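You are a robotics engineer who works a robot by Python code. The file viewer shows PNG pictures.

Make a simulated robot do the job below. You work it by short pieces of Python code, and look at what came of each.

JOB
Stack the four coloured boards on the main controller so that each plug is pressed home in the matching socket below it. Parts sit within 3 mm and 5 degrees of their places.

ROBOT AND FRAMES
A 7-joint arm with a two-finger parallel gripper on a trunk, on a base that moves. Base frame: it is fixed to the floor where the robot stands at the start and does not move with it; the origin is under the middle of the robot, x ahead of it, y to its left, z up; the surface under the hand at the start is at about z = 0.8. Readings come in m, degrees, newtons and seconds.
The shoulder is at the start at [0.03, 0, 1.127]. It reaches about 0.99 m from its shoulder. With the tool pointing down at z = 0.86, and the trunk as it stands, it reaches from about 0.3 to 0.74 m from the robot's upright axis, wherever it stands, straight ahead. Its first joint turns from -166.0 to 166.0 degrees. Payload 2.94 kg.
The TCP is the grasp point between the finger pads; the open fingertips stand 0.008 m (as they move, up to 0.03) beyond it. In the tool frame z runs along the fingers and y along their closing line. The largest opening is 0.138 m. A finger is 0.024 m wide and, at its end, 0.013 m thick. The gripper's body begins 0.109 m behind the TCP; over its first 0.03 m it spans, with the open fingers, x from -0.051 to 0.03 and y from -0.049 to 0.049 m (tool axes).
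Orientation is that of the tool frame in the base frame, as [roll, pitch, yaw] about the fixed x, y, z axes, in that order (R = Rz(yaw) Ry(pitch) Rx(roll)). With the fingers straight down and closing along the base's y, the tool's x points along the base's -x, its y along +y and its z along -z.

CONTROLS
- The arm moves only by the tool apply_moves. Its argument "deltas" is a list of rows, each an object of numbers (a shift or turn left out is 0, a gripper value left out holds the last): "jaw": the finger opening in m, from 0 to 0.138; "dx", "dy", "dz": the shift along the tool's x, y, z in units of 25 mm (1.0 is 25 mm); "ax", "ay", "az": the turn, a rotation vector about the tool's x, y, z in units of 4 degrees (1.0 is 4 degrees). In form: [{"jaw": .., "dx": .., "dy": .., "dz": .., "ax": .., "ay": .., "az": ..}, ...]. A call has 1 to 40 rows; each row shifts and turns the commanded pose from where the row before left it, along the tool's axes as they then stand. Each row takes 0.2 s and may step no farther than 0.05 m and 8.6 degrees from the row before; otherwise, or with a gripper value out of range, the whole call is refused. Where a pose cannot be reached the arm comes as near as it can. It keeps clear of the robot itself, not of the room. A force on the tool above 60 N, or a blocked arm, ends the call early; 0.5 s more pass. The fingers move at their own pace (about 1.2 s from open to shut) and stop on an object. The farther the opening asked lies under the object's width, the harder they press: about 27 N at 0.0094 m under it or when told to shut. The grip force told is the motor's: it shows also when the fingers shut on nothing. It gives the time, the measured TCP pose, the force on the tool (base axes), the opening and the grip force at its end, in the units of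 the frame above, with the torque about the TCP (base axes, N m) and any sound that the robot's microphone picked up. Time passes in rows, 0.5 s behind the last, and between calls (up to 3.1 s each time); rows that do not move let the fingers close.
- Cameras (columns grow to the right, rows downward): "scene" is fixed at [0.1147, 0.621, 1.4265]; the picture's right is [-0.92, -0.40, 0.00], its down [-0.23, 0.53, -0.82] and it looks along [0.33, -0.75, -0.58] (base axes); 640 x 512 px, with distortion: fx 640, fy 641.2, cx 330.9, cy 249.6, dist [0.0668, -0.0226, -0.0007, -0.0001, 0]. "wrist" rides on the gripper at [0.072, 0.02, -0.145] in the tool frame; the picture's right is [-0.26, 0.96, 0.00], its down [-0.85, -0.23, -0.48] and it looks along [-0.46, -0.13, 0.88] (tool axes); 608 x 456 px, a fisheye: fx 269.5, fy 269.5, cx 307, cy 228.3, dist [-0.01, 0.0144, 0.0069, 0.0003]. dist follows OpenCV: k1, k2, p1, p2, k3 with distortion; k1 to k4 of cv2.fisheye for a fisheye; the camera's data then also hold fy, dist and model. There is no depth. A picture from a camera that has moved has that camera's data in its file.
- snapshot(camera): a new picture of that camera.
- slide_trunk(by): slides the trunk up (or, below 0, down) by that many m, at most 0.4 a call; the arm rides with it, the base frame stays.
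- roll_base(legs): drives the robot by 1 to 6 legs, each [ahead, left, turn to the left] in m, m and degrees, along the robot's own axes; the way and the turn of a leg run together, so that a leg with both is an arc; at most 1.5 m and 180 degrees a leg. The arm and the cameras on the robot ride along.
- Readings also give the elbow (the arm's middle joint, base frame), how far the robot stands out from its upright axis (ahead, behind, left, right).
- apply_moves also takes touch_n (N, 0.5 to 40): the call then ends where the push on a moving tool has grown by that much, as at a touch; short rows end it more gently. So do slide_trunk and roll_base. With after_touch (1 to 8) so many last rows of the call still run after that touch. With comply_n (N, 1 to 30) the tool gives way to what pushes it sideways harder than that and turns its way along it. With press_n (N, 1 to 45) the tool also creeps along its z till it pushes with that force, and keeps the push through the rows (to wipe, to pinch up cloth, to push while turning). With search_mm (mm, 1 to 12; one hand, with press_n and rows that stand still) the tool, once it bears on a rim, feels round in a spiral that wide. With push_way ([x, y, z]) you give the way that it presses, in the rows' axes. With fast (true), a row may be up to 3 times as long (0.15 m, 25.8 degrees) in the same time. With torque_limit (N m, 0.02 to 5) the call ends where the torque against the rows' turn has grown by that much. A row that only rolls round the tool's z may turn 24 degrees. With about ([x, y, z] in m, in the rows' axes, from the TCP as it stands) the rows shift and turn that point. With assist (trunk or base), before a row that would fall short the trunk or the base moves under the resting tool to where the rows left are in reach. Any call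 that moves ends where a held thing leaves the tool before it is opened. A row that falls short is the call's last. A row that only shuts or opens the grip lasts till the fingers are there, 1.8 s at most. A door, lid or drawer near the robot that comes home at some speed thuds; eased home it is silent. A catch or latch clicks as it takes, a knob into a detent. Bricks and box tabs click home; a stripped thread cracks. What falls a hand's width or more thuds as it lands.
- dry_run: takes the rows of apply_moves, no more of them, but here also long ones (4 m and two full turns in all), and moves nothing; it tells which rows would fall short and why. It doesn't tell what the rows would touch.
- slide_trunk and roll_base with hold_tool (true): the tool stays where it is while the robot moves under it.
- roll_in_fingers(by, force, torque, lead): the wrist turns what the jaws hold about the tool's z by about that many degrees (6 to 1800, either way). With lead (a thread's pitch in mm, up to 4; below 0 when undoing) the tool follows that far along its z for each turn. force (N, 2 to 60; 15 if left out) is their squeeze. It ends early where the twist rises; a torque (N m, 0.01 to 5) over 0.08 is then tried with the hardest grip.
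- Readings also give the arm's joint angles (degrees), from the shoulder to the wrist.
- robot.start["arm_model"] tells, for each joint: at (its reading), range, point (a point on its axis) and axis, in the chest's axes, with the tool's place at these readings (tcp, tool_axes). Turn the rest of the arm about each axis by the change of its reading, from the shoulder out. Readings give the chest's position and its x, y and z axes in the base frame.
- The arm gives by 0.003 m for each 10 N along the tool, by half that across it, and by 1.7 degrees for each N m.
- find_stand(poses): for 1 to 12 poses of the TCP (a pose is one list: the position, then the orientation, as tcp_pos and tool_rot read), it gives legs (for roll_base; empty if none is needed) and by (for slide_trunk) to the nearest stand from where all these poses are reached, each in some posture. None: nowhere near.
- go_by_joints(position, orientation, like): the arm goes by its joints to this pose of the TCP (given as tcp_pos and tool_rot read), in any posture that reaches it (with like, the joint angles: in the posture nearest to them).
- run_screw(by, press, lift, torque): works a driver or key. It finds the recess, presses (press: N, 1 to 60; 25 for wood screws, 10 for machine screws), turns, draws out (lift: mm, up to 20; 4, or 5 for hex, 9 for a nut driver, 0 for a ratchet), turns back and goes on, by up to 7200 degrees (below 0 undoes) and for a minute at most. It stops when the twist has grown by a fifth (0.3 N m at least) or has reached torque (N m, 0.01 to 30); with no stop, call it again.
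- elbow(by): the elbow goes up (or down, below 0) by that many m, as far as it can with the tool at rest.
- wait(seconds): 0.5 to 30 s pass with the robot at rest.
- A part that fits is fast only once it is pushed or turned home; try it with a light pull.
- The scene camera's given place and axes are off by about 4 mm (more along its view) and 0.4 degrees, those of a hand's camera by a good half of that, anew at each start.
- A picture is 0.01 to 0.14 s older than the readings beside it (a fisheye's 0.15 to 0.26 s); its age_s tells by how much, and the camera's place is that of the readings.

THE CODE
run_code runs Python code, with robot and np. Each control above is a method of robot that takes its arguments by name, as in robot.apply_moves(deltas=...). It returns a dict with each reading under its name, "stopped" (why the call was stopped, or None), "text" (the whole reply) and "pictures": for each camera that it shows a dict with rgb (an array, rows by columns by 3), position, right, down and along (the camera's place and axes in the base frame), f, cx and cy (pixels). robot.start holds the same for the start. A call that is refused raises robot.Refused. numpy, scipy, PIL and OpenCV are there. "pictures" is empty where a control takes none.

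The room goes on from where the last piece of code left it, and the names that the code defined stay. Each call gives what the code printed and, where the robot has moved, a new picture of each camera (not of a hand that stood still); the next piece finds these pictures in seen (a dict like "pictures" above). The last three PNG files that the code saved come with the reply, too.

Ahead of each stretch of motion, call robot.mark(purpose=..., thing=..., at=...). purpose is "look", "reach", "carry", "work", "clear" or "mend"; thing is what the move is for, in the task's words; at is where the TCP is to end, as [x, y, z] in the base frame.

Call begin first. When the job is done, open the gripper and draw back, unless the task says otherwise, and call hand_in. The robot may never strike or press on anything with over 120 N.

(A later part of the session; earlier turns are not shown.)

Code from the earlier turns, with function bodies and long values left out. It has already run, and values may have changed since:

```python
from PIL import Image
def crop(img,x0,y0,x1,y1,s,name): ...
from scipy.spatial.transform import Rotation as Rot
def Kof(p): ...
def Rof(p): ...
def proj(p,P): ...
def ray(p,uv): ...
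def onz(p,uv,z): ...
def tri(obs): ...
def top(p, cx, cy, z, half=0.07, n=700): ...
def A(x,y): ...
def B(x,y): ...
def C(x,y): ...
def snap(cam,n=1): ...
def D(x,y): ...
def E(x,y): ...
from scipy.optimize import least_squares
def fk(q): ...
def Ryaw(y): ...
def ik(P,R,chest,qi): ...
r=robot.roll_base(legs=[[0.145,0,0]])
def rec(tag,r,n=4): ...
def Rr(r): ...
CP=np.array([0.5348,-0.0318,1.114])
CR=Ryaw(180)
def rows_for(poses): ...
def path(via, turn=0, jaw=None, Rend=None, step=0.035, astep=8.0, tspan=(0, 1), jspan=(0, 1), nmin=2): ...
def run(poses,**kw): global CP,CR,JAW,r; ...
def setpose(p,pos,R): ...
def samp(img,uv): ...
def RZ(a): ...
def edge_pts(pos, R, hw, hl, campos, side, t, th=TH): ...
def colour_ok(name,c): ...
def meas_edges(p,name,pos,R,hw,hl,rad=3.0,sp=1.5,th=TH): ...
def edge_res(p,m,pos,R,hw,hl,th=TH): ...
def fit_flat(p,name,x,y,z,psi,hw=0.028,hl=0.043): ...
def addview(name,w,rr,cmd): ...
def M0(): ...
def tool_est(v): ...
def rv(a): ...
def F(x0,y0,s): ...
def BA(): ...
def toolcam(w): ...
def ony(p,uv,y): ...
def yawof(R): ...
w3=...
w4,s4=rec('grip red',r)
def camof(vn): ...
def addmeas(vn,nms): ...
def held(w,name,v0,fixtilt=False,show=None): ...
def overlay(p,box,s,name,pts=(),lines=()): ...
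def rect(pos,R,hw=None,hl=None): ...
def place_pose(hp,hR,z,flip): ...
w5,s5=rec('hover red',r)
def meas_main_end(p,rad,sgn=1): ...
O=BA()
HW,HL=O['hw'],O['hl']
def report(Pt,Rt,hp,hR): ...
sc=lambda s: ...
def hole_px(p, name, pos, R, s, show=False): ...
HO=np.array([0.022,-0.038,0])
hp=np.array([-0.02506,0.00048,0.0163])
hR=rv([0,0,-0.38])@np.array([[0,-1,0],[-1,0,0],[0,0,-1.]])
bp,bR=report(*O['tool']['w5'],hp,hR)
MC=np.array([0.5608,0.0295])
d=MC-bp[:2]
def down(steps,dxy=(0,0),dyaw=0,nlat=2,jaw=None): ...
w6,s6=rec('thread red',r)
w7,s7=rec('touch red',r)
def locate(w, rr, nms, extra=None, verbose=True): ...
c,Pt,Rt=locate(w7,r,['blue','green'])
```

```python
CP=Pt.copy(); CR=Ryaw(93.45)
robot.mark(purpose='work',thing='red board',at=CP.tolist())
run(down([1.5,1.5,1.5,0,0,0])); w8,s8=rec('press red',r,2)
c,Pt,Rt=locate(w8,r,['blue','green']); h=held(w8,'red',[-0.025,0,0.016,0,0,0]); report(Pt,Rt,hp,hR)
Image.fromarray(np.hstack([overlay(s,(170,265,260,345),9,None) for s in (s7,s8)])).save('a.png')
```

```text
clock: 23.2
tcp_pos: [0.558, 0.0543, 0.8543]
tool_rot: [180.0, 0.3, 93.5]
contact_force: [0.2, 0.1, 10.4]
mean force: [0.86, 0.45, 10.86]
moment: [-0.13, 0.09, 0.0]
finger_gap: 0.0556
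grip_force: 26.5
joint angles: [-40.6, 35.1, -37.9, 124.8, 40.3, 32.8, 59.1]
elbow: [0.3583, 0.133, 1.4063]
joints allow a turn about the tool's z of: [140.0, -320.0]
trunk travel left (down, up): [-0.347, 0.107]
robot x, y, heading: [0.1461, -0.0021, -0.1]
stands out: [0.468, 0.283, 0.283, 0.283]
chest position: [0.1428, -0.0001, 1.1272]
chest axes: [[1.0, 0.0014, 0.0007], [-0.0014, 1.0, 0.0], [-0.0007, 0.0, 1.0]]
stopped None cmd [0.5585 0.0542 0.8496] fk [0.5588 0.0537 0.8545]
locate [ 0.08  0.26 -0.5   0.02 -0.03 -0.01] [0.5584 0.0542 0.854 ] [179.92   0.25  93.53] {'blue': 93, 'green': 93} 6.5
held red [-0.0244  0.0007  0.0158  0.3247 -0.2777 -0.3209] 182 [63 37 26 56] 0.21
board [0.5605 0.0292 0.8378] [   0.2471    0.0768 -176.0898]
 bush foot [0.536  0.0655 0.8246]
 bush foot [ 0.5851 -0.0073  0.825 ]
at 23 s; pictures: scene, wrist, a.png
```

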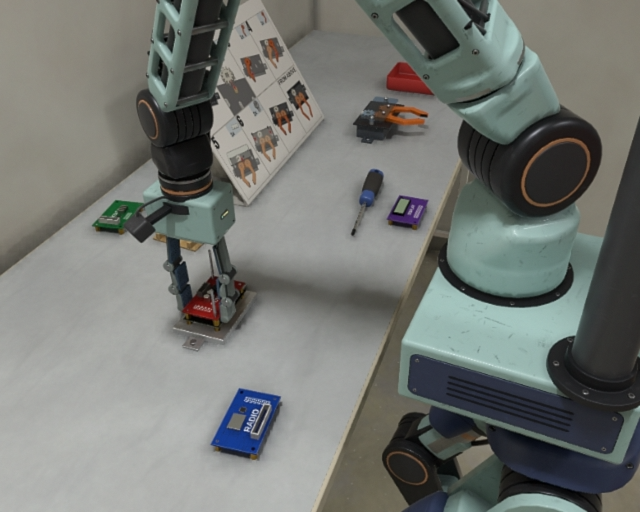

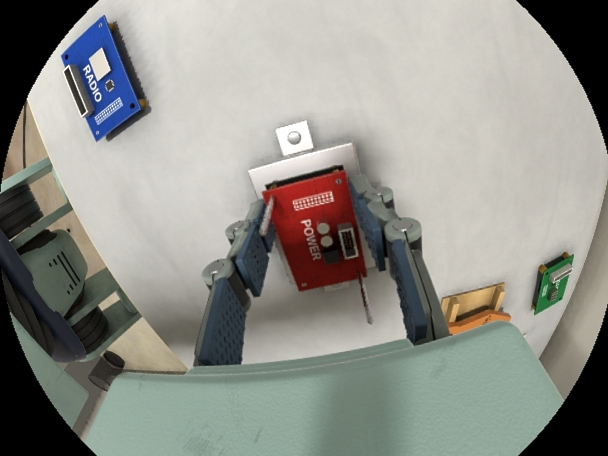

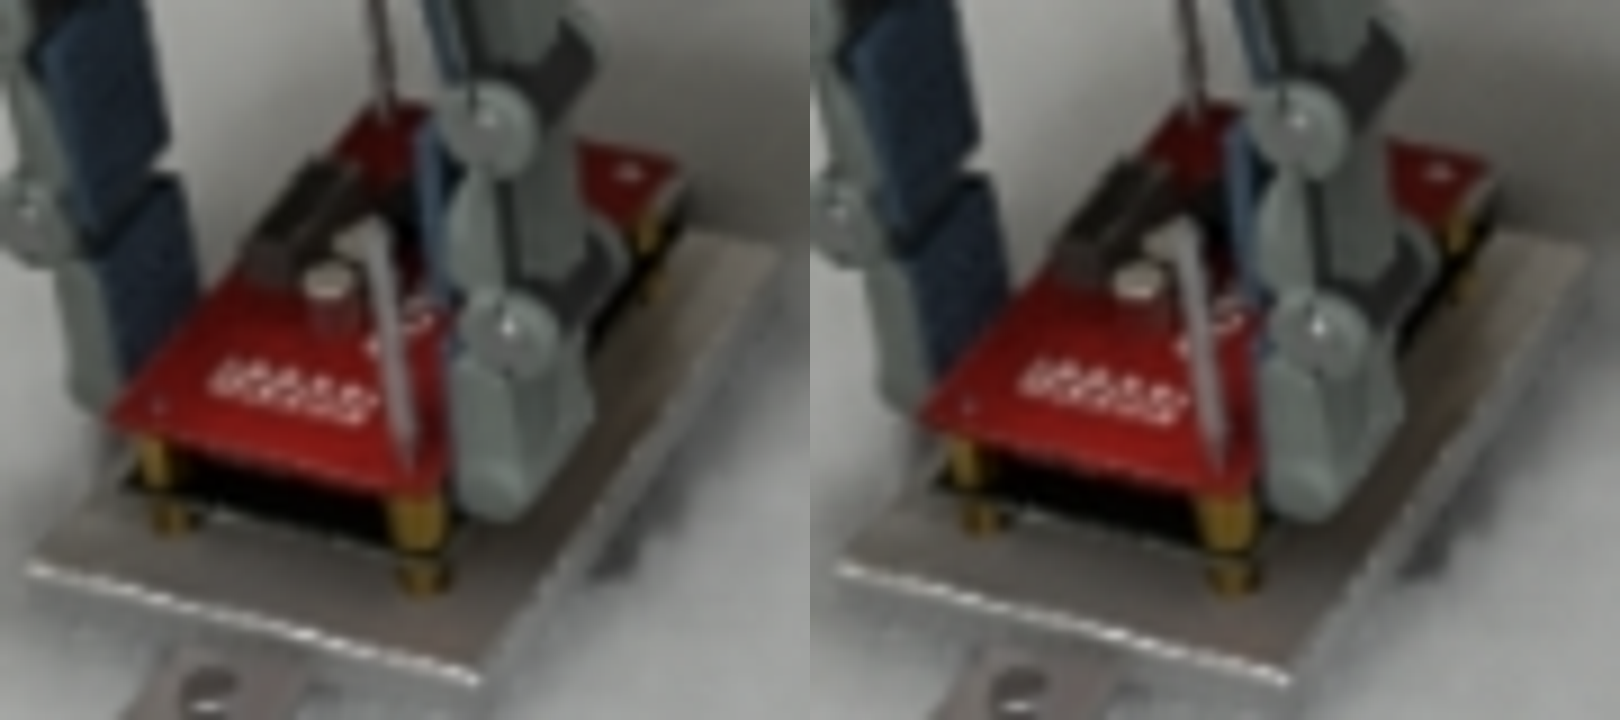

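```python
run(down([-2.5,-2,-1.2,0,0,0])); w9,s9=rec('pull red',r,2)
c,Pt,Rt=locate(w9,r,['blue','green']); report(Pt,Rt,hp,hR)
```

```text
clock: 24.5
tcp_pos: [0.558, 0.0543, 0.8544]
tool_rot: [-179.9, 0.3, 93.5]
contact_force: [0.6, -0.6, -3.4]
mean force: [0.92, 0.0, -2.86]
moment: [0.04, -0.02, 0.03]
finger_gap: 0.0556
grip_force: 26.8
joint angles: [-40.5, 35.0, -37.9, 124.9, 40.2, 32.8, 59.1]
elbow: [0.3597, 0.1334, 1.4072]
joints allow a turn about the tool's z of: [140.0, -320.0]
trunk travel left (down, up): [-0.347, 0.107]
robot x, y, heading: [0.1461, -0.0021, -0.1]
stands out: [0.469, 0.283, 0.283, 0.283]
chest position: [0.1435, -0.0003, 1.1258]
chest axes: [[1.0, 0.0014, -0.0003], [-0.0014, 1.0, 0.0], [0.0003, 0.0, 1.0]]
stopped None cmd [0.5585 0.0542 0.8553] fk [0.5589 0.0527 0.8534]
locate [ 0.16  0.6   0.    0.04 -0.03 -0.02] [0.5584 0.0542 0.8541] [179.98   0.19  93.52] {'blue': 94, 'green': 93} 7.2
board [0.5605 0.0292 0.8379] [   0.188     0.0202 -176.0967]
 bush foot [0.5359 0.0655 0.8247]
 bush foot [ 0.585  -0.0073  0.825 ]
at 25 s; pictures: scene, wrist
```

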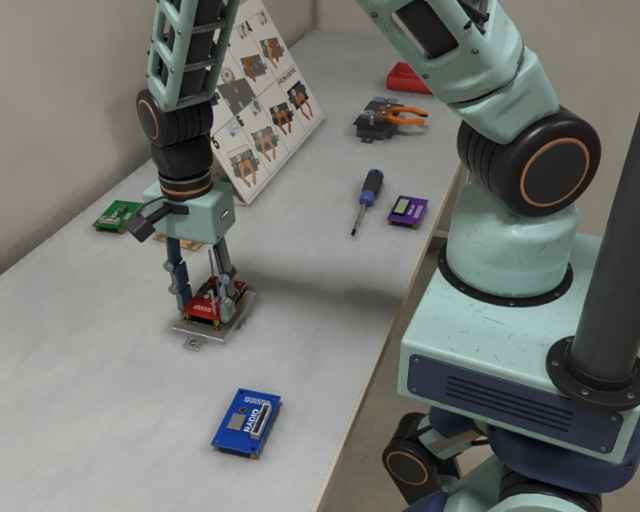

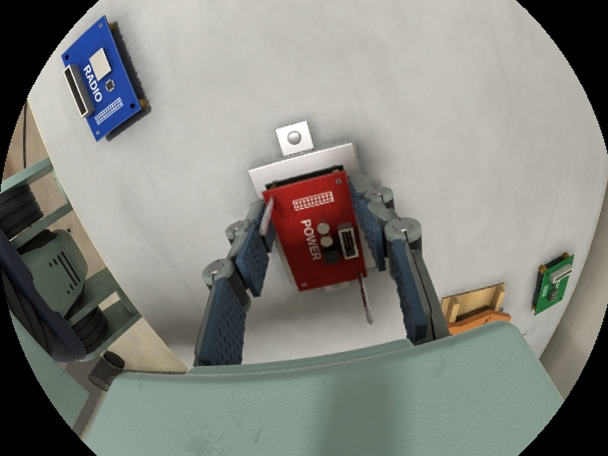

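```python
print('orange tip',tri([(O['cams']['w2'],(176,58)),(O['cams']['w3'],(151,54)),(O['cams']['s'],A(408,168))]))
print('sign',onz(O['cams']['s'],[(160,189),(247,205)],0.805),onz(O['cams']['s'],[(153,57)],1.06))
Rb0=np.array([[0,-1,0],[-1,0,0],[0,0,-1.]])
def grasp_pose(nm,yaw0,off=0):
    pos,psi=O['b'][nm]; R=Ryaw(yaw0+psi-0.36); return pos-R@np.array([-off,0.0005,0.0158]),R
G,GR=grasp_pose('green',90); print(G,yawof(GR))
def chain(*fs):
    global CP,CR
    sv=CP.copy(),CR.copy(); out=[]
    for f in fs:
        out+=f(); CP,CR=out[-1][0].copy(),out[-1][1]
    CP,CR=sv; return out
def smooth(way,rad,turn=0,jaw=None,step=0.035,astep=8.4,tspan=(0,1),v0=0.15,v1=0.15):
    # polyline with rounded corners
    pts=[CP.copy()]+[np.array(w,float) for w in way]; c=[pts[0]]
    for i in range(1,len(pts)-1):
        a=pts[i-1]-pts[i];b=pts[i+1]-pts[i]; ra,rb=rad[i-1]
        a=pts[i]+a/np.linalg.norm(a)*ra;b=pts[i]+b/np.linalg.norm(b)*rb
        for u in np.linspace(0,1,30): c.append((1-u)**2*a+2*u*(1-u)*pts[i]+u*u*b)
    c=np.array(c+[pts[-1]]);L=np.r_[0,np.cumsum(np.linalg.norm(np.diff(c,axis=0),axis=1)+1e-12)]
    for n in range(3,41):
        t=(np.arange(n)+.5)/n; v=np.minimum(1,np.minimum(t/0.25+v0,(1-t)/0.25+v1)); s=np.cumsum(v)/v.sum()
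        fr=np.clip(((np.arange(n)+1)/n-tspan[0])/(tspan[1]-tspan[0]),0,1)
        out=[(np.array([np.interp(si*L[-1],L,c[:,i]) for i in range(3)]),RZ(turn*f)@CR,jaw) for si,f in zip(s,fr)]
        rows=rows_for(out)
        if max(np.linalg.norm([q['dx'],q['dy'],q['dz']]) for q in rows)*0.025<=step and max(np.linalg.norm([q['ax'],q['ay'],q['az']]) for q in rows)*4<=astep: return out
    raise Exception('too long')
def showp(pp):
    for p_,R_,j in pp: print(p_.round(3),round(yawof(R_)),j)
    print(robot.dry_run(deltas=rows_for(pp))['text'])
togreen=lambda:smooth([np.r_[CP[:2],0.965],np.r_[G[:2],0.93],G+[0,0,0.035]],[(0.03,0.06),(0.08,0.05)],turn=yawof(GR)-yawof(CR),tspan=(0.35,0.85))
showp(togreen())
```

```text
orange tip (array([ 0.7768, -0.145 ,  0.8259]), [array([-0.85,  1.18]), array([-0.32,  0.04]), array([0.77, 0.08])])
sign [[ 0.8561 -0.2444  0.805 ]
 [ 0.672  -0.2576  0.805 ]] [[ 0.8287 -0.257   1.06  ]]
[ 0.8564 -0.1246  0.8339] 101.47222110701459
[0.559 0.054 0.865] 93 None
[0.559 0.054 0.882] 93 None
[0.559 0.054 0.907] 93 None
[0.559 0.054 0.941] 93 None
[0.582 0.04  0.959] 93 None
[0.612 0.022 0.959] 93 None
[0.641 0.005 0.955] 94 None
[ 0.67  -0.013  0.952] 95 None
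[ 0.7   -0.031  0.948] 96 None
[ 0.729 -0.048  0.945] 97 None
[ 0.759 -0.066  0.941] 98 None
[ 0.788 -0.084  0.938] 99 None
[ 0.817 -0.101  0.932] 100 None
[ 0.843 -0.116  0.916] 101 None
[ 0.855 -0.123  0.895] 101 None
[ 0.856 -0.125  0.878] 101 None
[ 0.856 -0.125  0.869] 101 None
every row is in reach
at 25 s; pictures: scene, wrist
```

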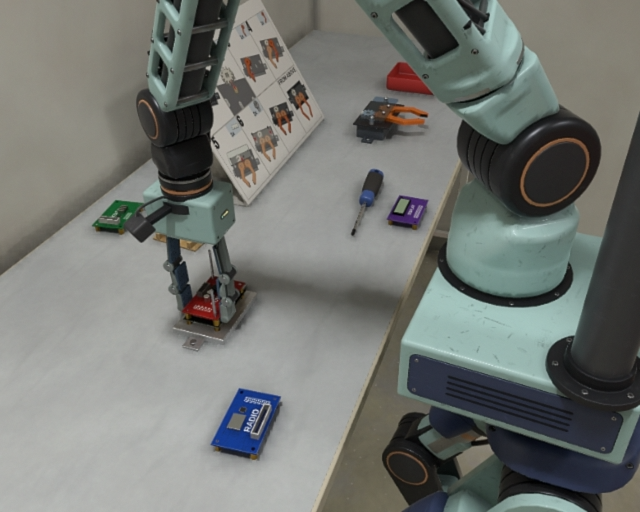

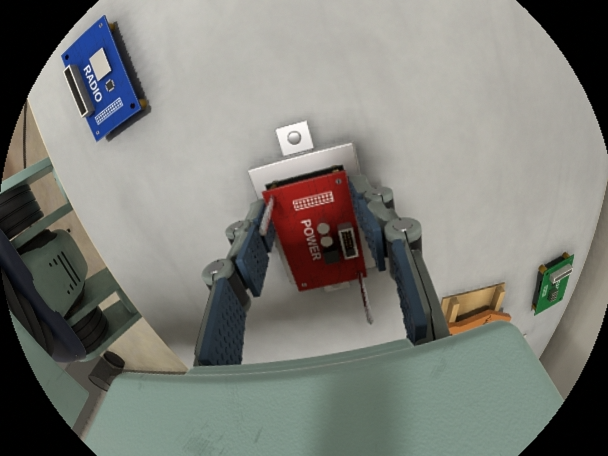

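```python
robot.mark(purpose='clear',thing='red board',at=[CP[0],CP[1],0.945])
run(down([1.2,0],jaw=0.072))
assert r['finger_gap']>0.068
robot.mark(purpose='reach',thing='green board',at=G.tolist())
run(togreen()); w10,s10=rec('pre green',r)
c,Pt,Rt=locate(w10,r,['green'])
print(held(w10,'green',[0,0,0.051,0,0,0],True))
crop(w10['rgb'],210,105,420,305,5,'a.png'); crop(s10['rgb'],160,235,270,360,8,'b.png')
```

```text
clock: 25.1
tcp_pos: [0.5577, 0.0532, 0.8538]
tool_rot: [180.0, 0.2, 93.5]
contact_force: [0.8, -0.7, 0.1]
moment: [0.0, 0.0, 0.02]
finger_gap: 0.0726
grip_force: 0.1
joint angles: [-40.5, 34.9, -37.9, 125.0, 40.3, 32.7, 59.0]
elbow: [0.3599, 0.133, 1.4043]
joints allow a turn about the tool's z of: [140.0, -320.0]
trunk travel left (down, up): [-0.347, 0.107]
robot x, y, heading: [0.1461, -0.0021, -0.1]
stands out: [0.474, 0.283, 0.283, 0.283]
chest position: [0.1433, -0.0003, 1.1259]
chest axes: [[1.0, 0.0014, 0.0], [-0.0014, 1.0, 0.0], [0.0, 0.0, 1.0]]
stopped None cmd [0.5585 0.0542 0.8541] fk [0.5586 0.0527 0.8538]
clock: 28.9
tcp_pos: [0.8541, -0.126, 0.8698]
tool_rot: [180.0, 0.2, 101.1]
contact_force: [0.3, -0.5, 0.8]
moment: [0.04, -0.02, -0.02]
finger_gap: 0.0726
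grip_force: 0.1
joint angles: [-0.5, 73.2, -36.1, 38.5, 35.6, 75.0, 57.2]
elbow: [0.5273, -0.0177, 1.2035]
joints allow a turn about the tool's z of: [120.0, -240.0]
trunk travel left (down, up): [-0.347, 0.107]
robot x, y, heading: [0.1461, -0.0021, -0.1]
stands out: [0.771, 0.283, 0.283, 0.283]
chest position: [0.1435, -0.0003, 1.1272]
chest axes: [[1.0, 0.0014, 0.0], [-0.0014, 1.0, 0.0], [0.0, 0.0, 1.0]]
stopped None cmd [ 0.8564 -0.1246  0.8689] fk [ 0.8553 -0.1279  0.8704]
locate [-0.19  0.55  0.08  0.01  0.    0.  ] [ 0.8543 -0.1253  0.8703] [179.9    0.18 101.15] {'green': 228} 3.8
held green [ 0.0003  0.0026  0.0528  0.      0.0001 -0.7163] 227 [67 42 69 49] 0.16
(array([0.0003, 0.0026, 0.0528]), array([[-0.0125, -0.9999, -0.    ],
       [-0.9999,  0.0125,  0.    ],
       [-0.    ,  0.    , -1.    ]]))
at 29 s; pictures: scene, wrist, a.png, b.png
```

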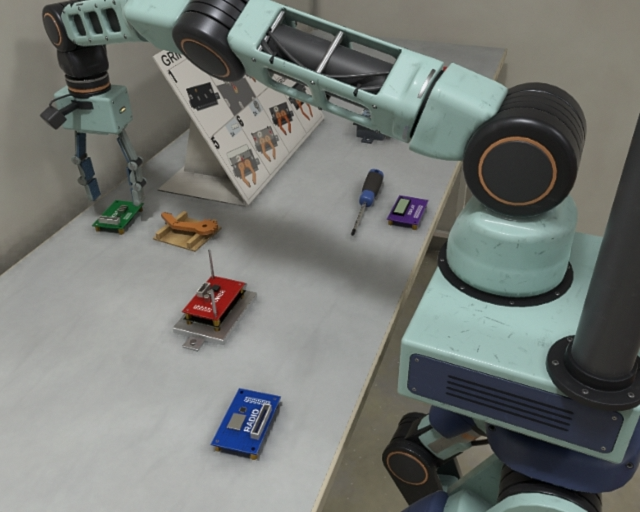

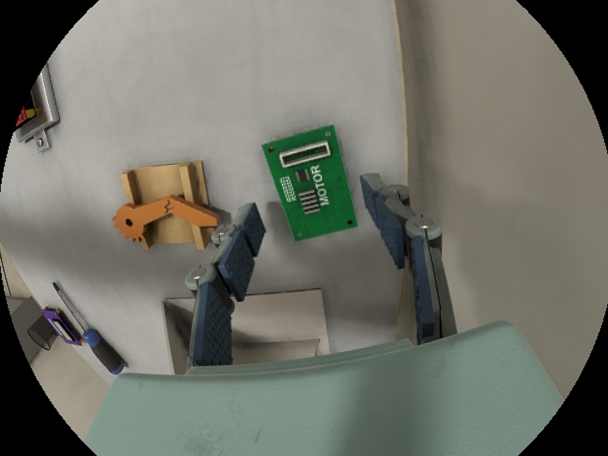

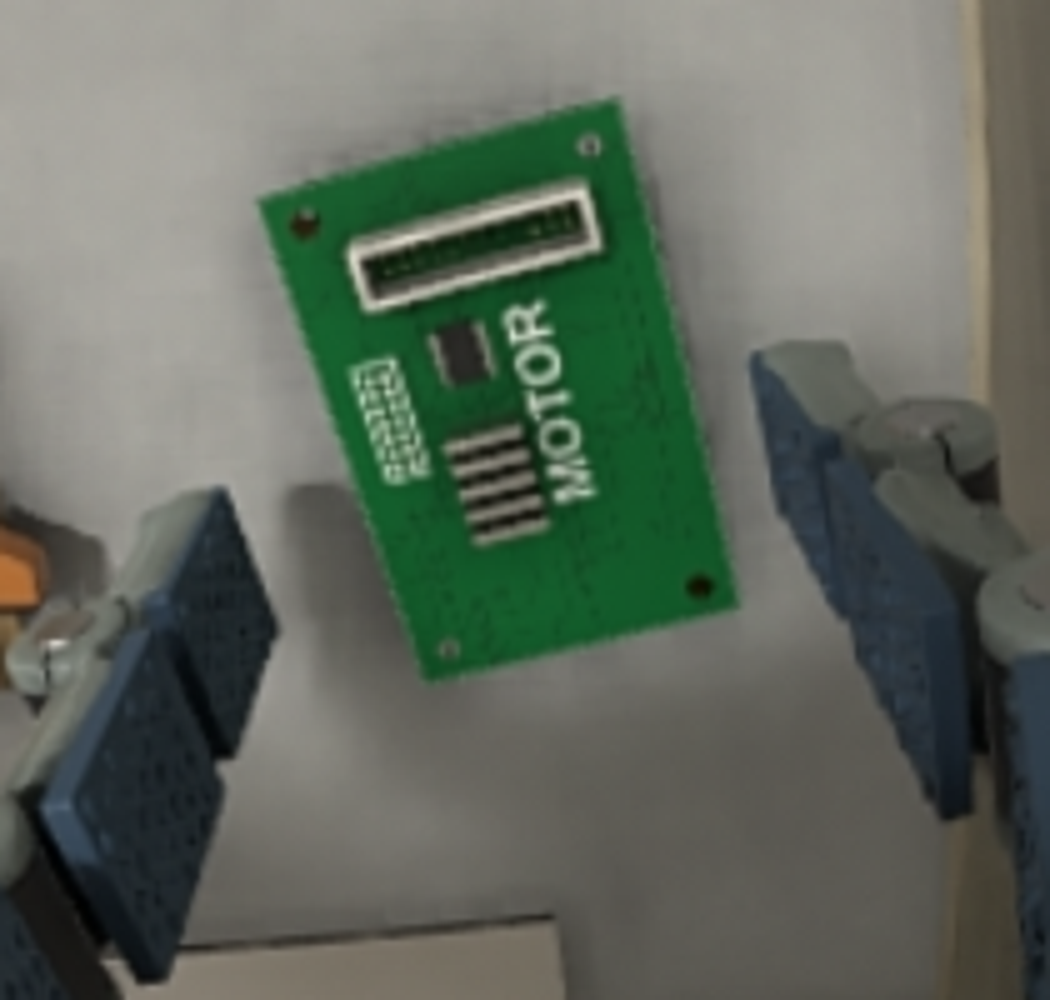

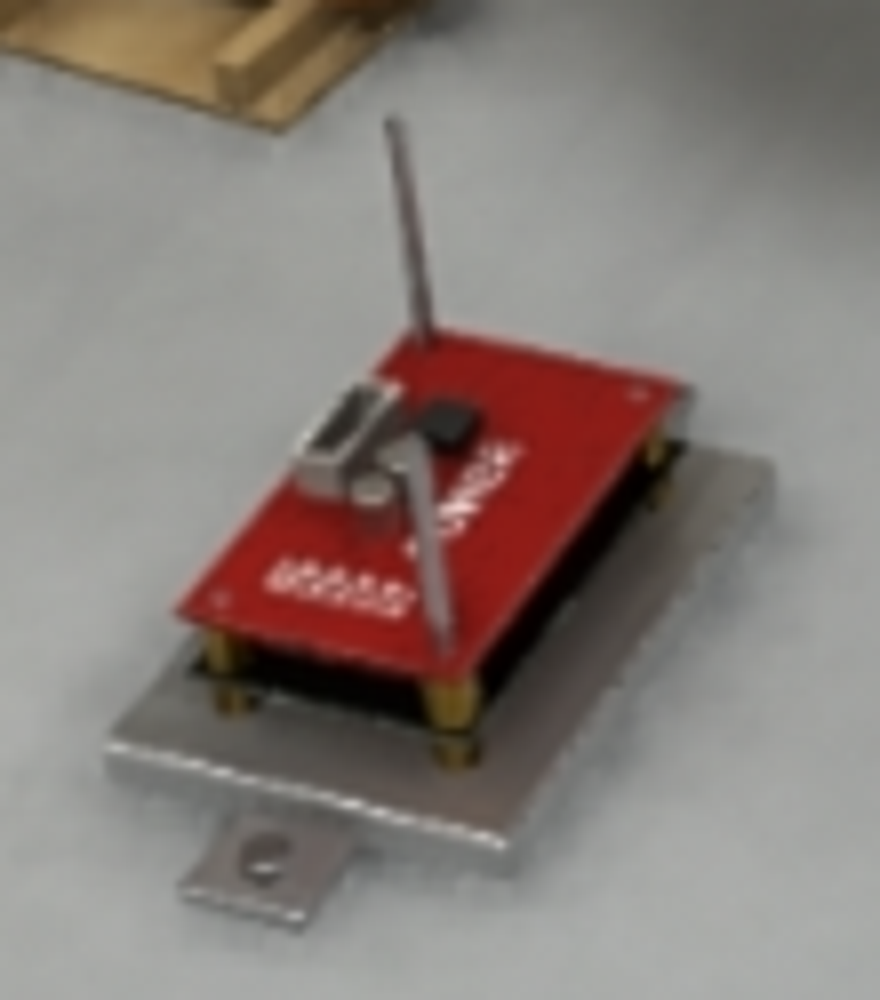

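```python
CP,CR=Pt.copy(),Rt.copy()
run(path([G+[0,0,0.015],G],Rend=GR,step=0.014))
assert not r['stopped'] and abs(r['contact_force'][2])<2
run([(CP,CR,0.044),(CP,CR,None)])
w11,s11=rec('grip green',r)
def inhand(w,nm,x0):
    hp,hR=held(w,nm,[x0,0.0005,0.016,0,0,0]); hp,hR=held(w,nm,[x0,0.0005,0.016,0,0,0],True); p=toolcam(w)
    hs=np.array([hole_px(p,nm,hp,hR,s)[0] for s in(1,-1)])
    s=least_squares(lambda x:(proj(p,[x[:3]+rv([0,0,x[3]])@Rb0@(k*HO) for k in(1,-1)])-hs).ravel(),np.r_[hp,0],x_scale=[1e-3]*3+[1])
    print('by holes',s.x.round(4)); rz=Rot.from_matrix(hR@Rb0.T).as_rotvec(degrees=True)[2]
    return (hp+s.x[:3])/2,rv([0,0,(rz+s.x[3])/2])@Rb0
hp,hR=inhand(w11,'green',0); print(tool_est(dict(w=w11,r=r))[0])
crop(w11['rgb'],210,85,420,275,6,'a.png')
```

```text
clock: 29.9
tcp_pos: [0.8577, -0.1242, 0.8315]
tool_rot: [179.9, -0.3, 101.7]
contact_force: [0.0, -0.7, -0.9]
moment: [-0.02, 0.0, -0.02]
finger_gap: 0.0726
grip_force: 0.1
joint angles: [0.5, 77.3, -34.9, 35.7, 35.9, 73.4, 57.4]
elbow: [0.5324, -0.0217, 1.1774]
joints allow a turn about the tool's z of: [120.0, -240.0]
trunk travel left (down, up): [-0.347, 0.107]
robot x, y, heading: [0.1461, -0.0021, -0.1]
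stands out: [0.773, 0.283, 0.283, 0.283]
chest position: [0.1433, -0.0002, 1.1272]
chest axes: [[1.0, 0.0014, 0.0002], [-0.0014, 1.0, -0.0001], [-0.0002, 0.0001, 1.0]]
stopped None cmd [ 0.8564 -0.1246  0.8339] fk [ 0.8578 -0.1254  0.8328]
clock: 30.8
tcp_pos: [0.8584, -0.1245, 0.8341]
tool_rot: [179.9, -0.2, 101.7]
contact_force: [-1.3, 0.3, 0.0]
mean force: [-0.2, 0.12, 0.0]
moment: [-0.04, -0.03, 0.01]
finger_gap: 0.0558
grip_force: 26.7
joint angles: [0.5, 77.2, -35.0, 35.8, 35.9, 73.4, 57.4]
elbow: [0.5298, -0.0223, 1.1802]
joints allow a turn about the tool's z of: [120.0, -240.0]
trunk travel left (down, up): [-0.347, 0.107]
robot x, y, heading: [0.1461, -0.0021, -0.1]
stands out: [0.767, 0.283, 0.283, 0.283]
chest position: [0.1435, -0.0002, 1.1272]
chest axes: [[1.0, 0.0014, 0.0], [-0.0014, 1.0, 0.0], [0.0, 0.0, 1.0]]
stopped None cmd [ 0.8564 -0.1246  0.8339] fk [ 0.8579 -0.1264  0.8337]
held green [-0.0011  0.0006  0.0156  0.2267 -0.2621 -0.0133] 217 [61 49 48 59] 0.15
held green [-0.001   0.0006  0.0153  0.     -0.0001  0.0035] 217 [62 49 47 59] 0.16
by holes [-0.0011  0.0005  0.0156 -0.0528]
[ 0.8581 -0.1247  0.8338]
at 31 s; pictures: scene, wrist, a.png
```

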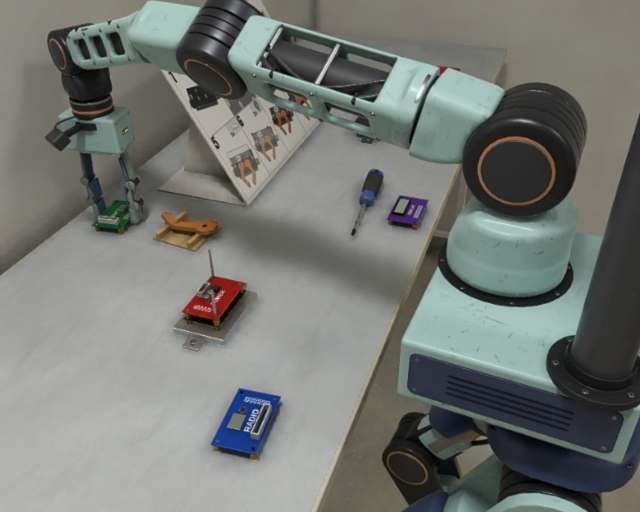

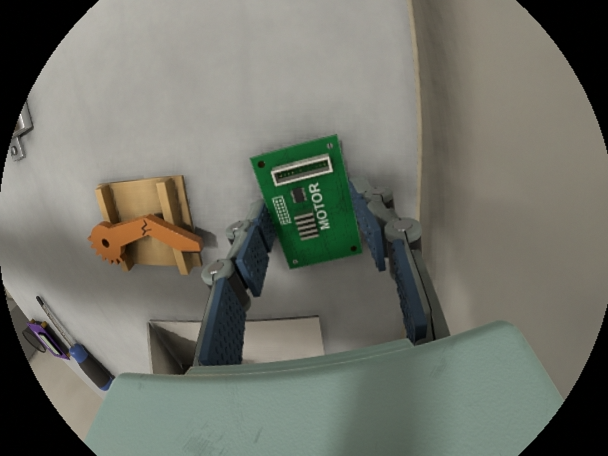

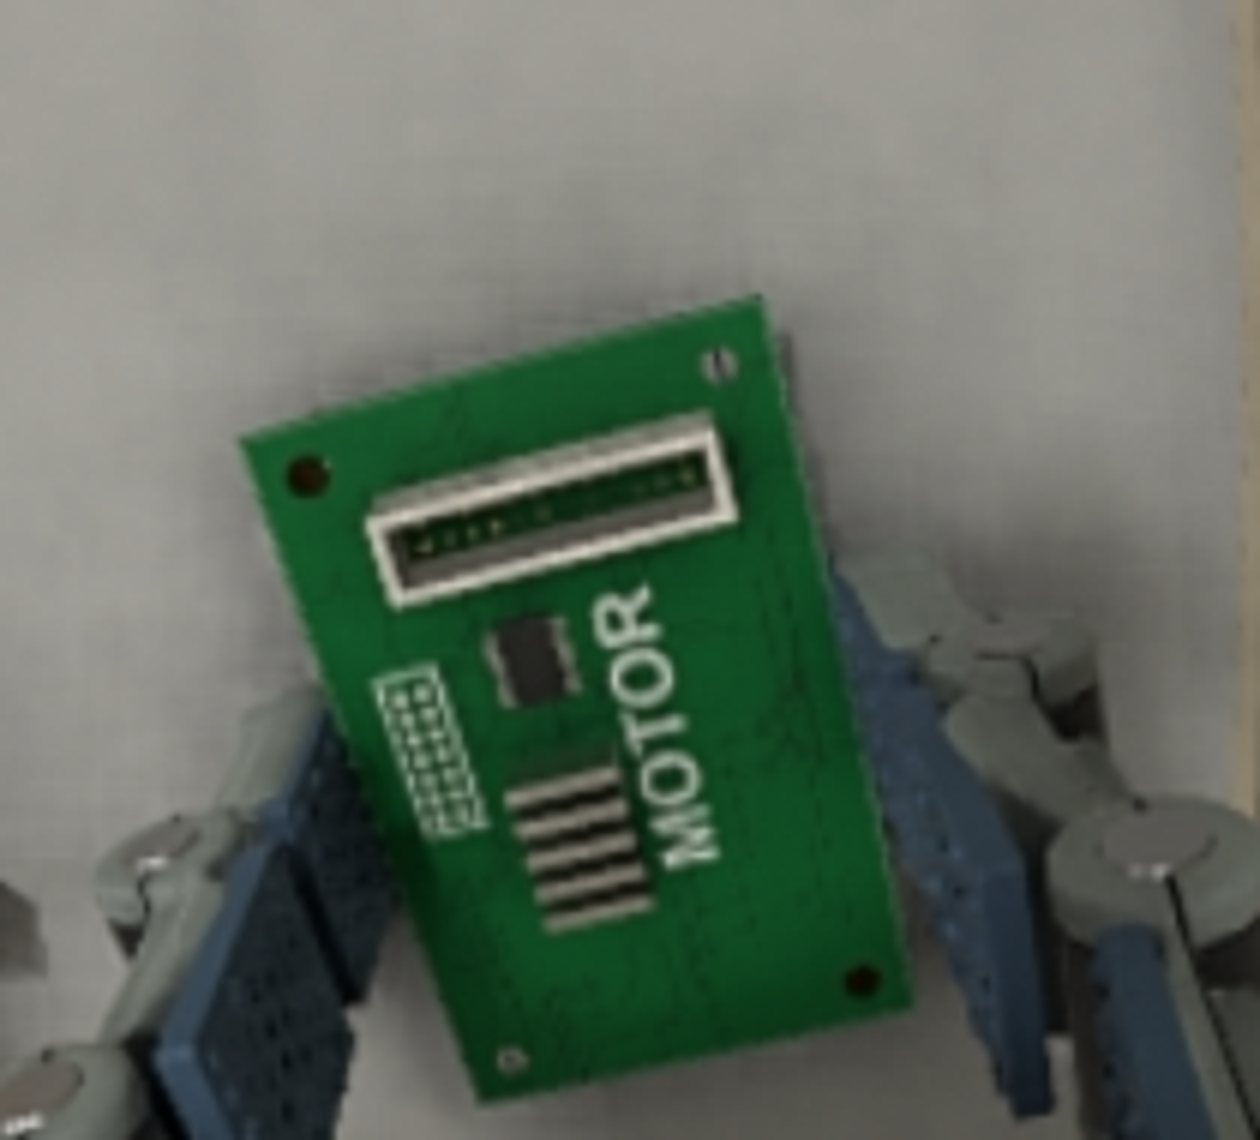

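```python
CP=np.array([0.8583,-0.1243,0.8333]); CR=Rot.from_euler('xyz',[180.05,-0.19,101.73],degrees=True).as_matrix()
MC=np.array([0.5607,0.0292]); MPSI=3.8
P,R=place_pose(hp,hR,0.9115,True); print(P,yawof(R))
pp=smooth([np.r_[CP[:2]+[-0.003,0.002],0.925],np.r_[P[:2],0.955],P],[(0.06,0.08),(0.06,0.024)],turn=yawof(R)-yawof(CR),tspan=(0.1,0.93),step=0.03)
showp(pp)
robot.mark(purpose='carry',thing='green board',at=(P-[0,0,0.06]).tolist())
run(pp+[pp[-1]]); w12,s12=rec('hover green',r)
O['b']['red']=(np.r_[MC,0.8379],MPSI)
c,Pt,Rt=locate(w12,r,['blue','red','purple'],{'red':lambda m:(m[:,0]==3)|((m[:,0]%2==0)&(m[:,1]<-0.7))})
hp,hR=inhand(w12,'green',0); bp,bR=report(Pt,Rt,hp,hR)
def views_(c,s,bp,bR,below):
    pl=[(np.r_[MC+(RZ(MPSI)@HO*k)[:2],z],np.r_[MC+(RZ(MPSI)@HO*k)[:2],below]) for k,z in((1,0.8917),(-1,0.8869))]
    hpts=[bp+bR@(s_*HO+[0,0,z]) for s_ in(1,-1) for z in(0,-0.0136)]
    overlay(c,(235,100,385,230),8,'a.png',pts=hpts,lines=rect(np.r_[MC,below],RZ(MPSI))+rect(np.r_[MC,0.8243],RZ(MPSI))+pl)
    overlay(sc(s),(165,220,260,340),10,'b.png',pts=hpts,lines=rect(bp,bR)+pl)
views_(c,s12,bp,bR,0.8379)
```

```text
[0.5601 0.0302 0.927 ] 93.77535875846878
[ 0.858 -0.124  0.841] 102 None
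[ 0.858 -0.124  0.856] 102 None
[ 0.856 -0.123  0.878] 101 None
[ 0.845 -0.117  0.904] 100 None
[ 0.824 -0.106  0.922] 100 None
[ 0.799 -0.093  0.93 ] 99 None
[ 0.772 -0.079  0.933] 99 None
[ 0.746 -0.066  0.936] 98 None
[ 0.719 -0.052  0.939] 98 None
[ 0.693 -0.038  0.941] 97 None
[ 0.667 -0.025  0.944] 96 None
[ 0.64  -0.011  0.947] 96 None
[0.614 0.002 0.95 ] 95 None
[0.588 0.016 0.95 ] 95 None
[0.569 0.026 0.946] 94 None
[0.561 0.03  0.935] 94 None
[0.56  0.03  0.927] 94 None
every row is in reach
clock: 34.6
tcp_pos: [0.5592, 0.0316, 0.9274]
tool_rot: [-179.9, -0.1, 93.7]
contact_force: [-0.3, -0.5, -0.3]
moment: [0.0, -0.04, 0.04]
finger_gap: 0.0558
grip_force: 26.5
joint angles: [-45.1, 26.1, -47.2, 123.8, 29.1, 41.7, 64.7]
elbow: [0.3199, 0.1103, 1.4384]
joints allow a turn about the tool's z of: [140.0, -320.0]
trunk travel left (down, up): [-0.347, 0.107]
robot x, y, heading: [0.1461, -0.0021, -0.1]
stands out: [0.469, 0.283, 0.283, 0.283]
chest position: [0.1437, -0.0003, 1.1267]
chest axes: [[1.0, 0.0014, -0.0002], [-0.0014, 1.0, 0.0], [0.0002, 0.0, 1.0]]
stopped None cmd [0.5601 0.0302 0.927 ] fk [0.5604 0.0307 0.9258]
locate [-0.57  0.48  0.54  0.07  0.05  0.01] [0.5591 0.0324 0.9268] [-179.84   -0.16   93.78] {'blue': 115} 5.3
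held green [-0.0008  0.0006  0.0151  0.1519 -0.3756 -0.0351] 216 [56 48 53 59] 0.14
held green [-0.0007  0.0006  0.0148 -0.     -0.0002 -0.01  ] 217 [56 49 53 59] 0.15
by holes [-0.0003  0.0003  0.0143 -0.1214]
board [0.5596 0.0319 0.9123] [  -0.1564   -0.1623 -176.1564]
 bush foot [0.535  0.0684 0.8995]
 bush foot [ 0.584  -0.0045  0.8991]
at 35 s; pictures: scene, wrist, a.png, b.png
```

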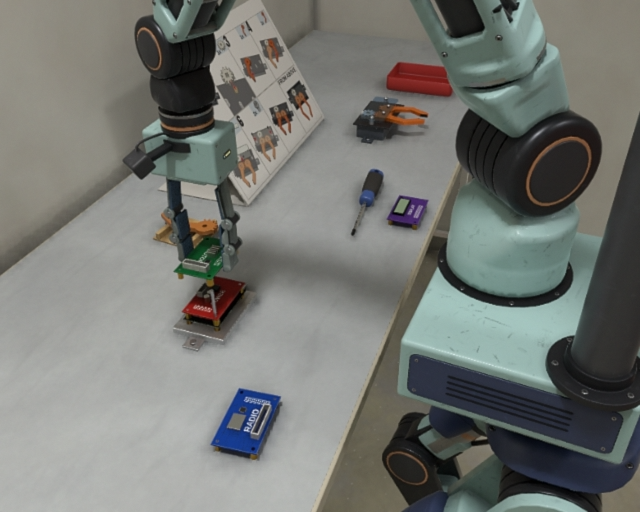

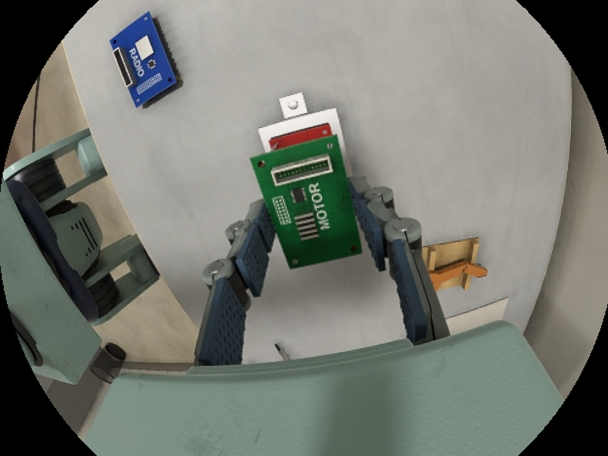

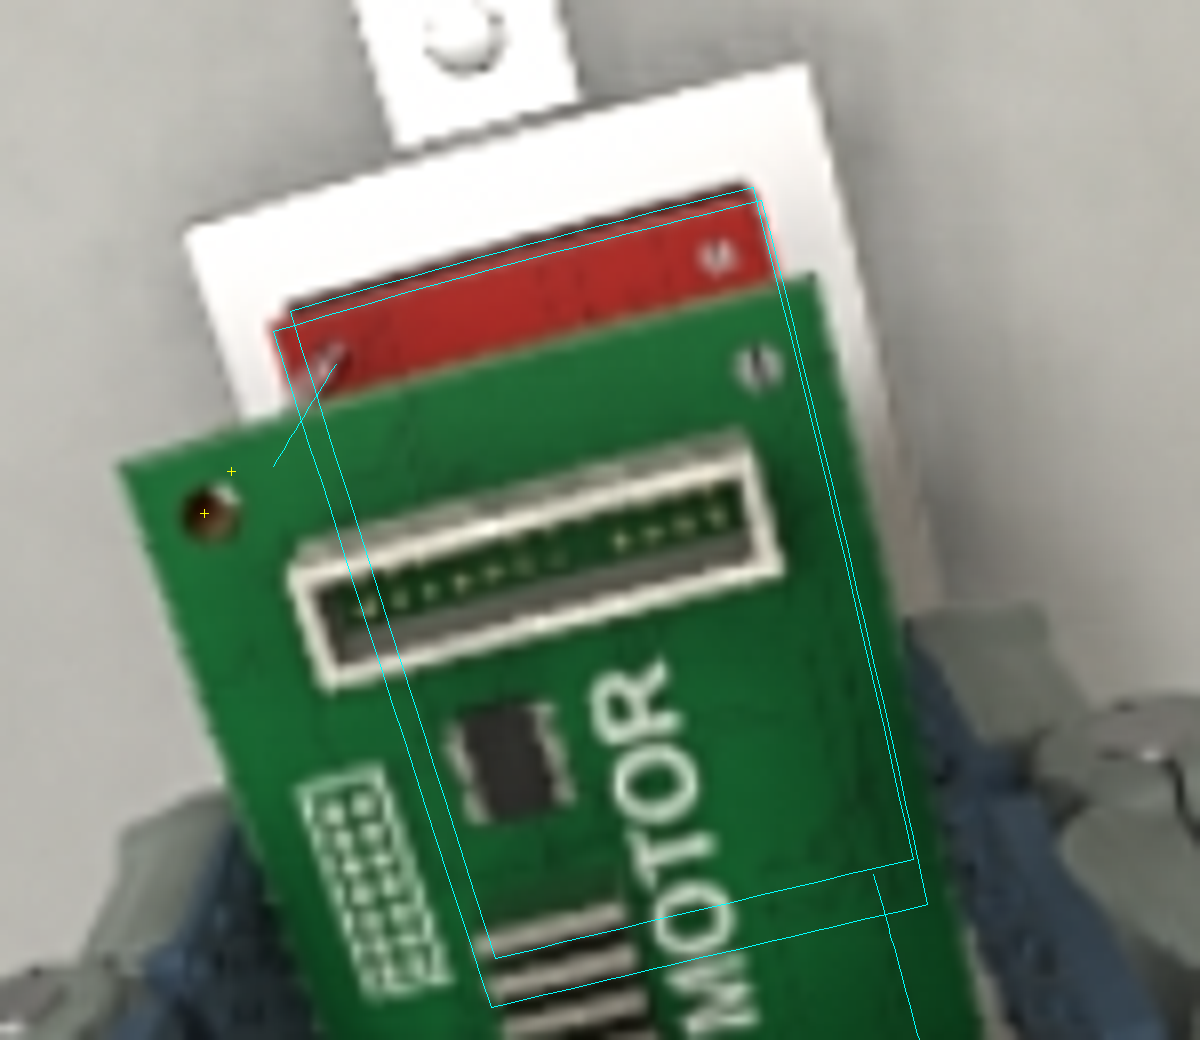

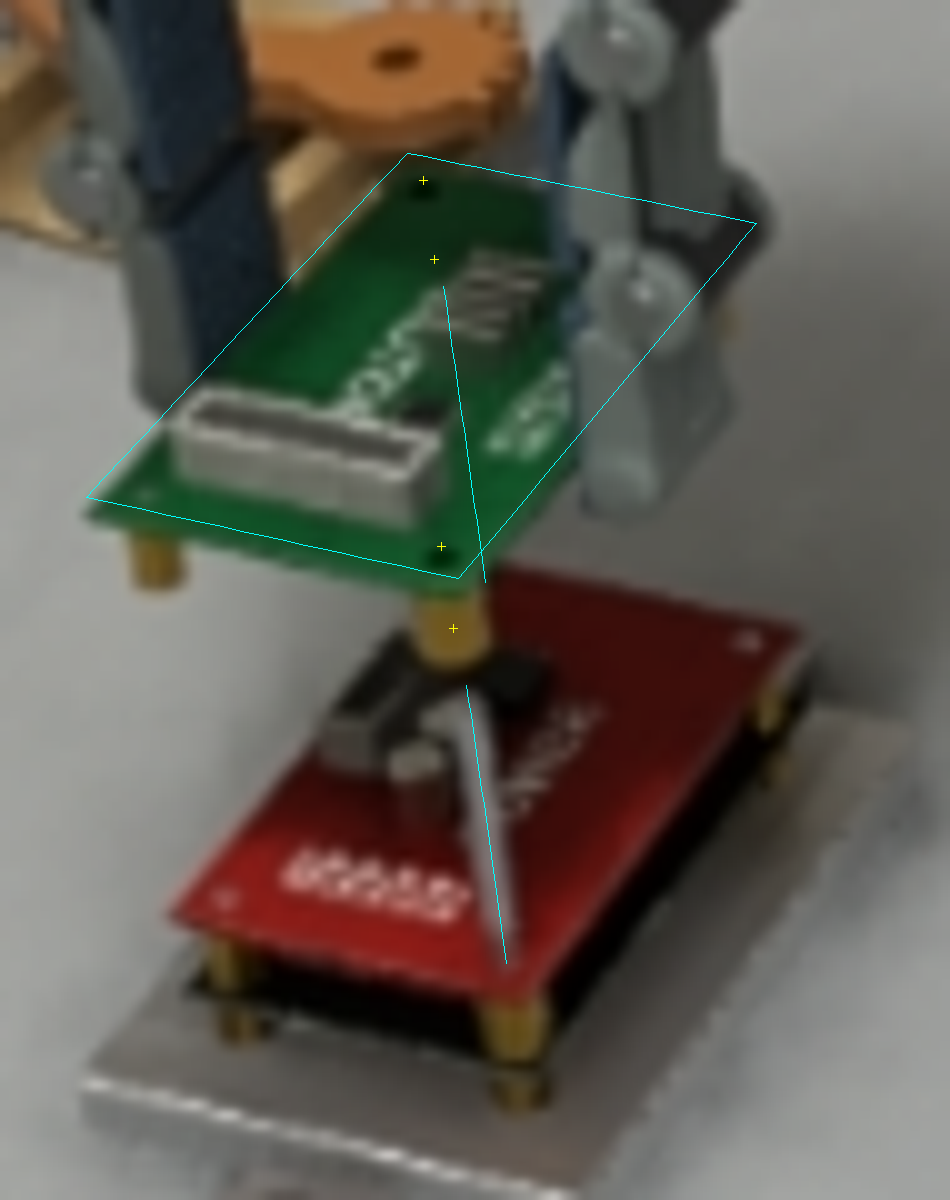

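```python
hp=np.array([-0.0012,0.0005,0.0157]); hR=rv([0,0,-0.04])@Rb0
off=Pt-CP; print(off)
P,R=place_pose(hp,hR,0.9115,False); print(P,yawof(R))
P=P-np.array([-0.0005,0.001,0])
turn=yawof(R)-yawof(CR); n=12
t=(np.arange(n)+.5)/n; v=np.minimum(1,np.minimum(t,1-t)/0.22+0.05); s=np.cumsum(v)/v.sum()
hz=[0.006,0.011]+[0.013]*(n-5)+[0.011,0.006,0]
pp=[(CP+(P-CP)*si+[0,0,h],RZ(turn*si)@CR,None) for si,h in zip(s,hz)]
n=25
t=(np.arange(n)+.5)/n; v=np.minimum(1,np.minimum(t,1-t)/0.14+0.05); s=np.cumsum(v)/v.sum()
hz=[0.005,0.010]+[0.013]*(n-6)+[0.011,0.007,0.003,0]
pp=[(CP+(P-CP)*si+[0,0,h],RZ(turn*si)@CR,None) for si,h in zip(s,hz)]
print(turn,np.diff(s).max()*turn,robot.dry_run(deltas=rows_for(pp))['text'])
assert 175<turn<185
robot.mark(purpose='mend',thing='green board',at=P.tolist())
run(pp+[pp[-1]]); w13,s13=rec('hover green 2',r)
c,Pt,Rt=locate(w13,r,['blue','red','purple'],{'red':lambda m:(m[:,0]==3)|((m[:,0]%2==0)&(m[:,1]<-0.7))})
inhand(w13,'green',0); bp,bR=report(Pt,Rt,hp,hR)
views_(c,s13,bp,bR,0.8379)
```

```text
[-0.001   0.0022 -0.0001]
[0.5613 0.028  0.9272] 273.76
179.98464124153122 8.229212858855123 every row is in reach
clock: 39.9
tcp_pos: [0.5605, 0.0266, 0.9249]
tool_rot: [-179.9, -0.3, -86.2]
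contact_force: [0.8, -0.3, 0.7]
moment: [-0.01, 0.03, 0.02]
finger_gap: 0.0558
grip_force: 26.8
joint angles: [-12.7, 19.3, -9.6, 123.7, 4.6, 37.3, -93.7]
elbow: [0.3241, 0.0275, 1.4538]
joints allow a turn about the tool's z of: [320.0, -140.0]
trunk travel left (down, up): [-0.347, 0.107]
robot x, y, heading: [0.1461, -0.0021, -0.1]
stands out: [0.468, 0.283, 0.283, 0.283]
chest position: [0.1436, -0.0003, 1.1268]
chest axes: [[1.0, 0.0014, 0.0], [-0.0014, 1.0, 0.0], [0.0, 0.0, 1.0]]
stopped None cmd [0.5618 0.027  0.9272] fk [0.5617 0.0265 0.926 ]
locate [ 0.86  0.22  0.37  0.08  0.   -0.06] [0.562  0.0268 0.9258] [-179.92   -0.29  -86.29] {'blue': 47, 'red': 15} 11.0
held green [-0.0007  0.0006  0.0149 -0.0448 -0.0025 -0.0683] 197 [57 49 32 59] 0.18
held green [-0.0007  0.0006  0.0149 -0.     -0.     -0.0677] 198 [57 49 33 59] 0.18
by holes [-0.0015  0.0003  0.0161 -0.3408]
board [0.5614 0.0279 0.91  ] [-0.2926 -0.0793  3.7495]
 bush foot [ 0.5859 -0.0086  0.8973]
 bush foot [0.537  0.0643 0.8968]
at 40 s; pictures: scene, wrist, a.png, b.png
```

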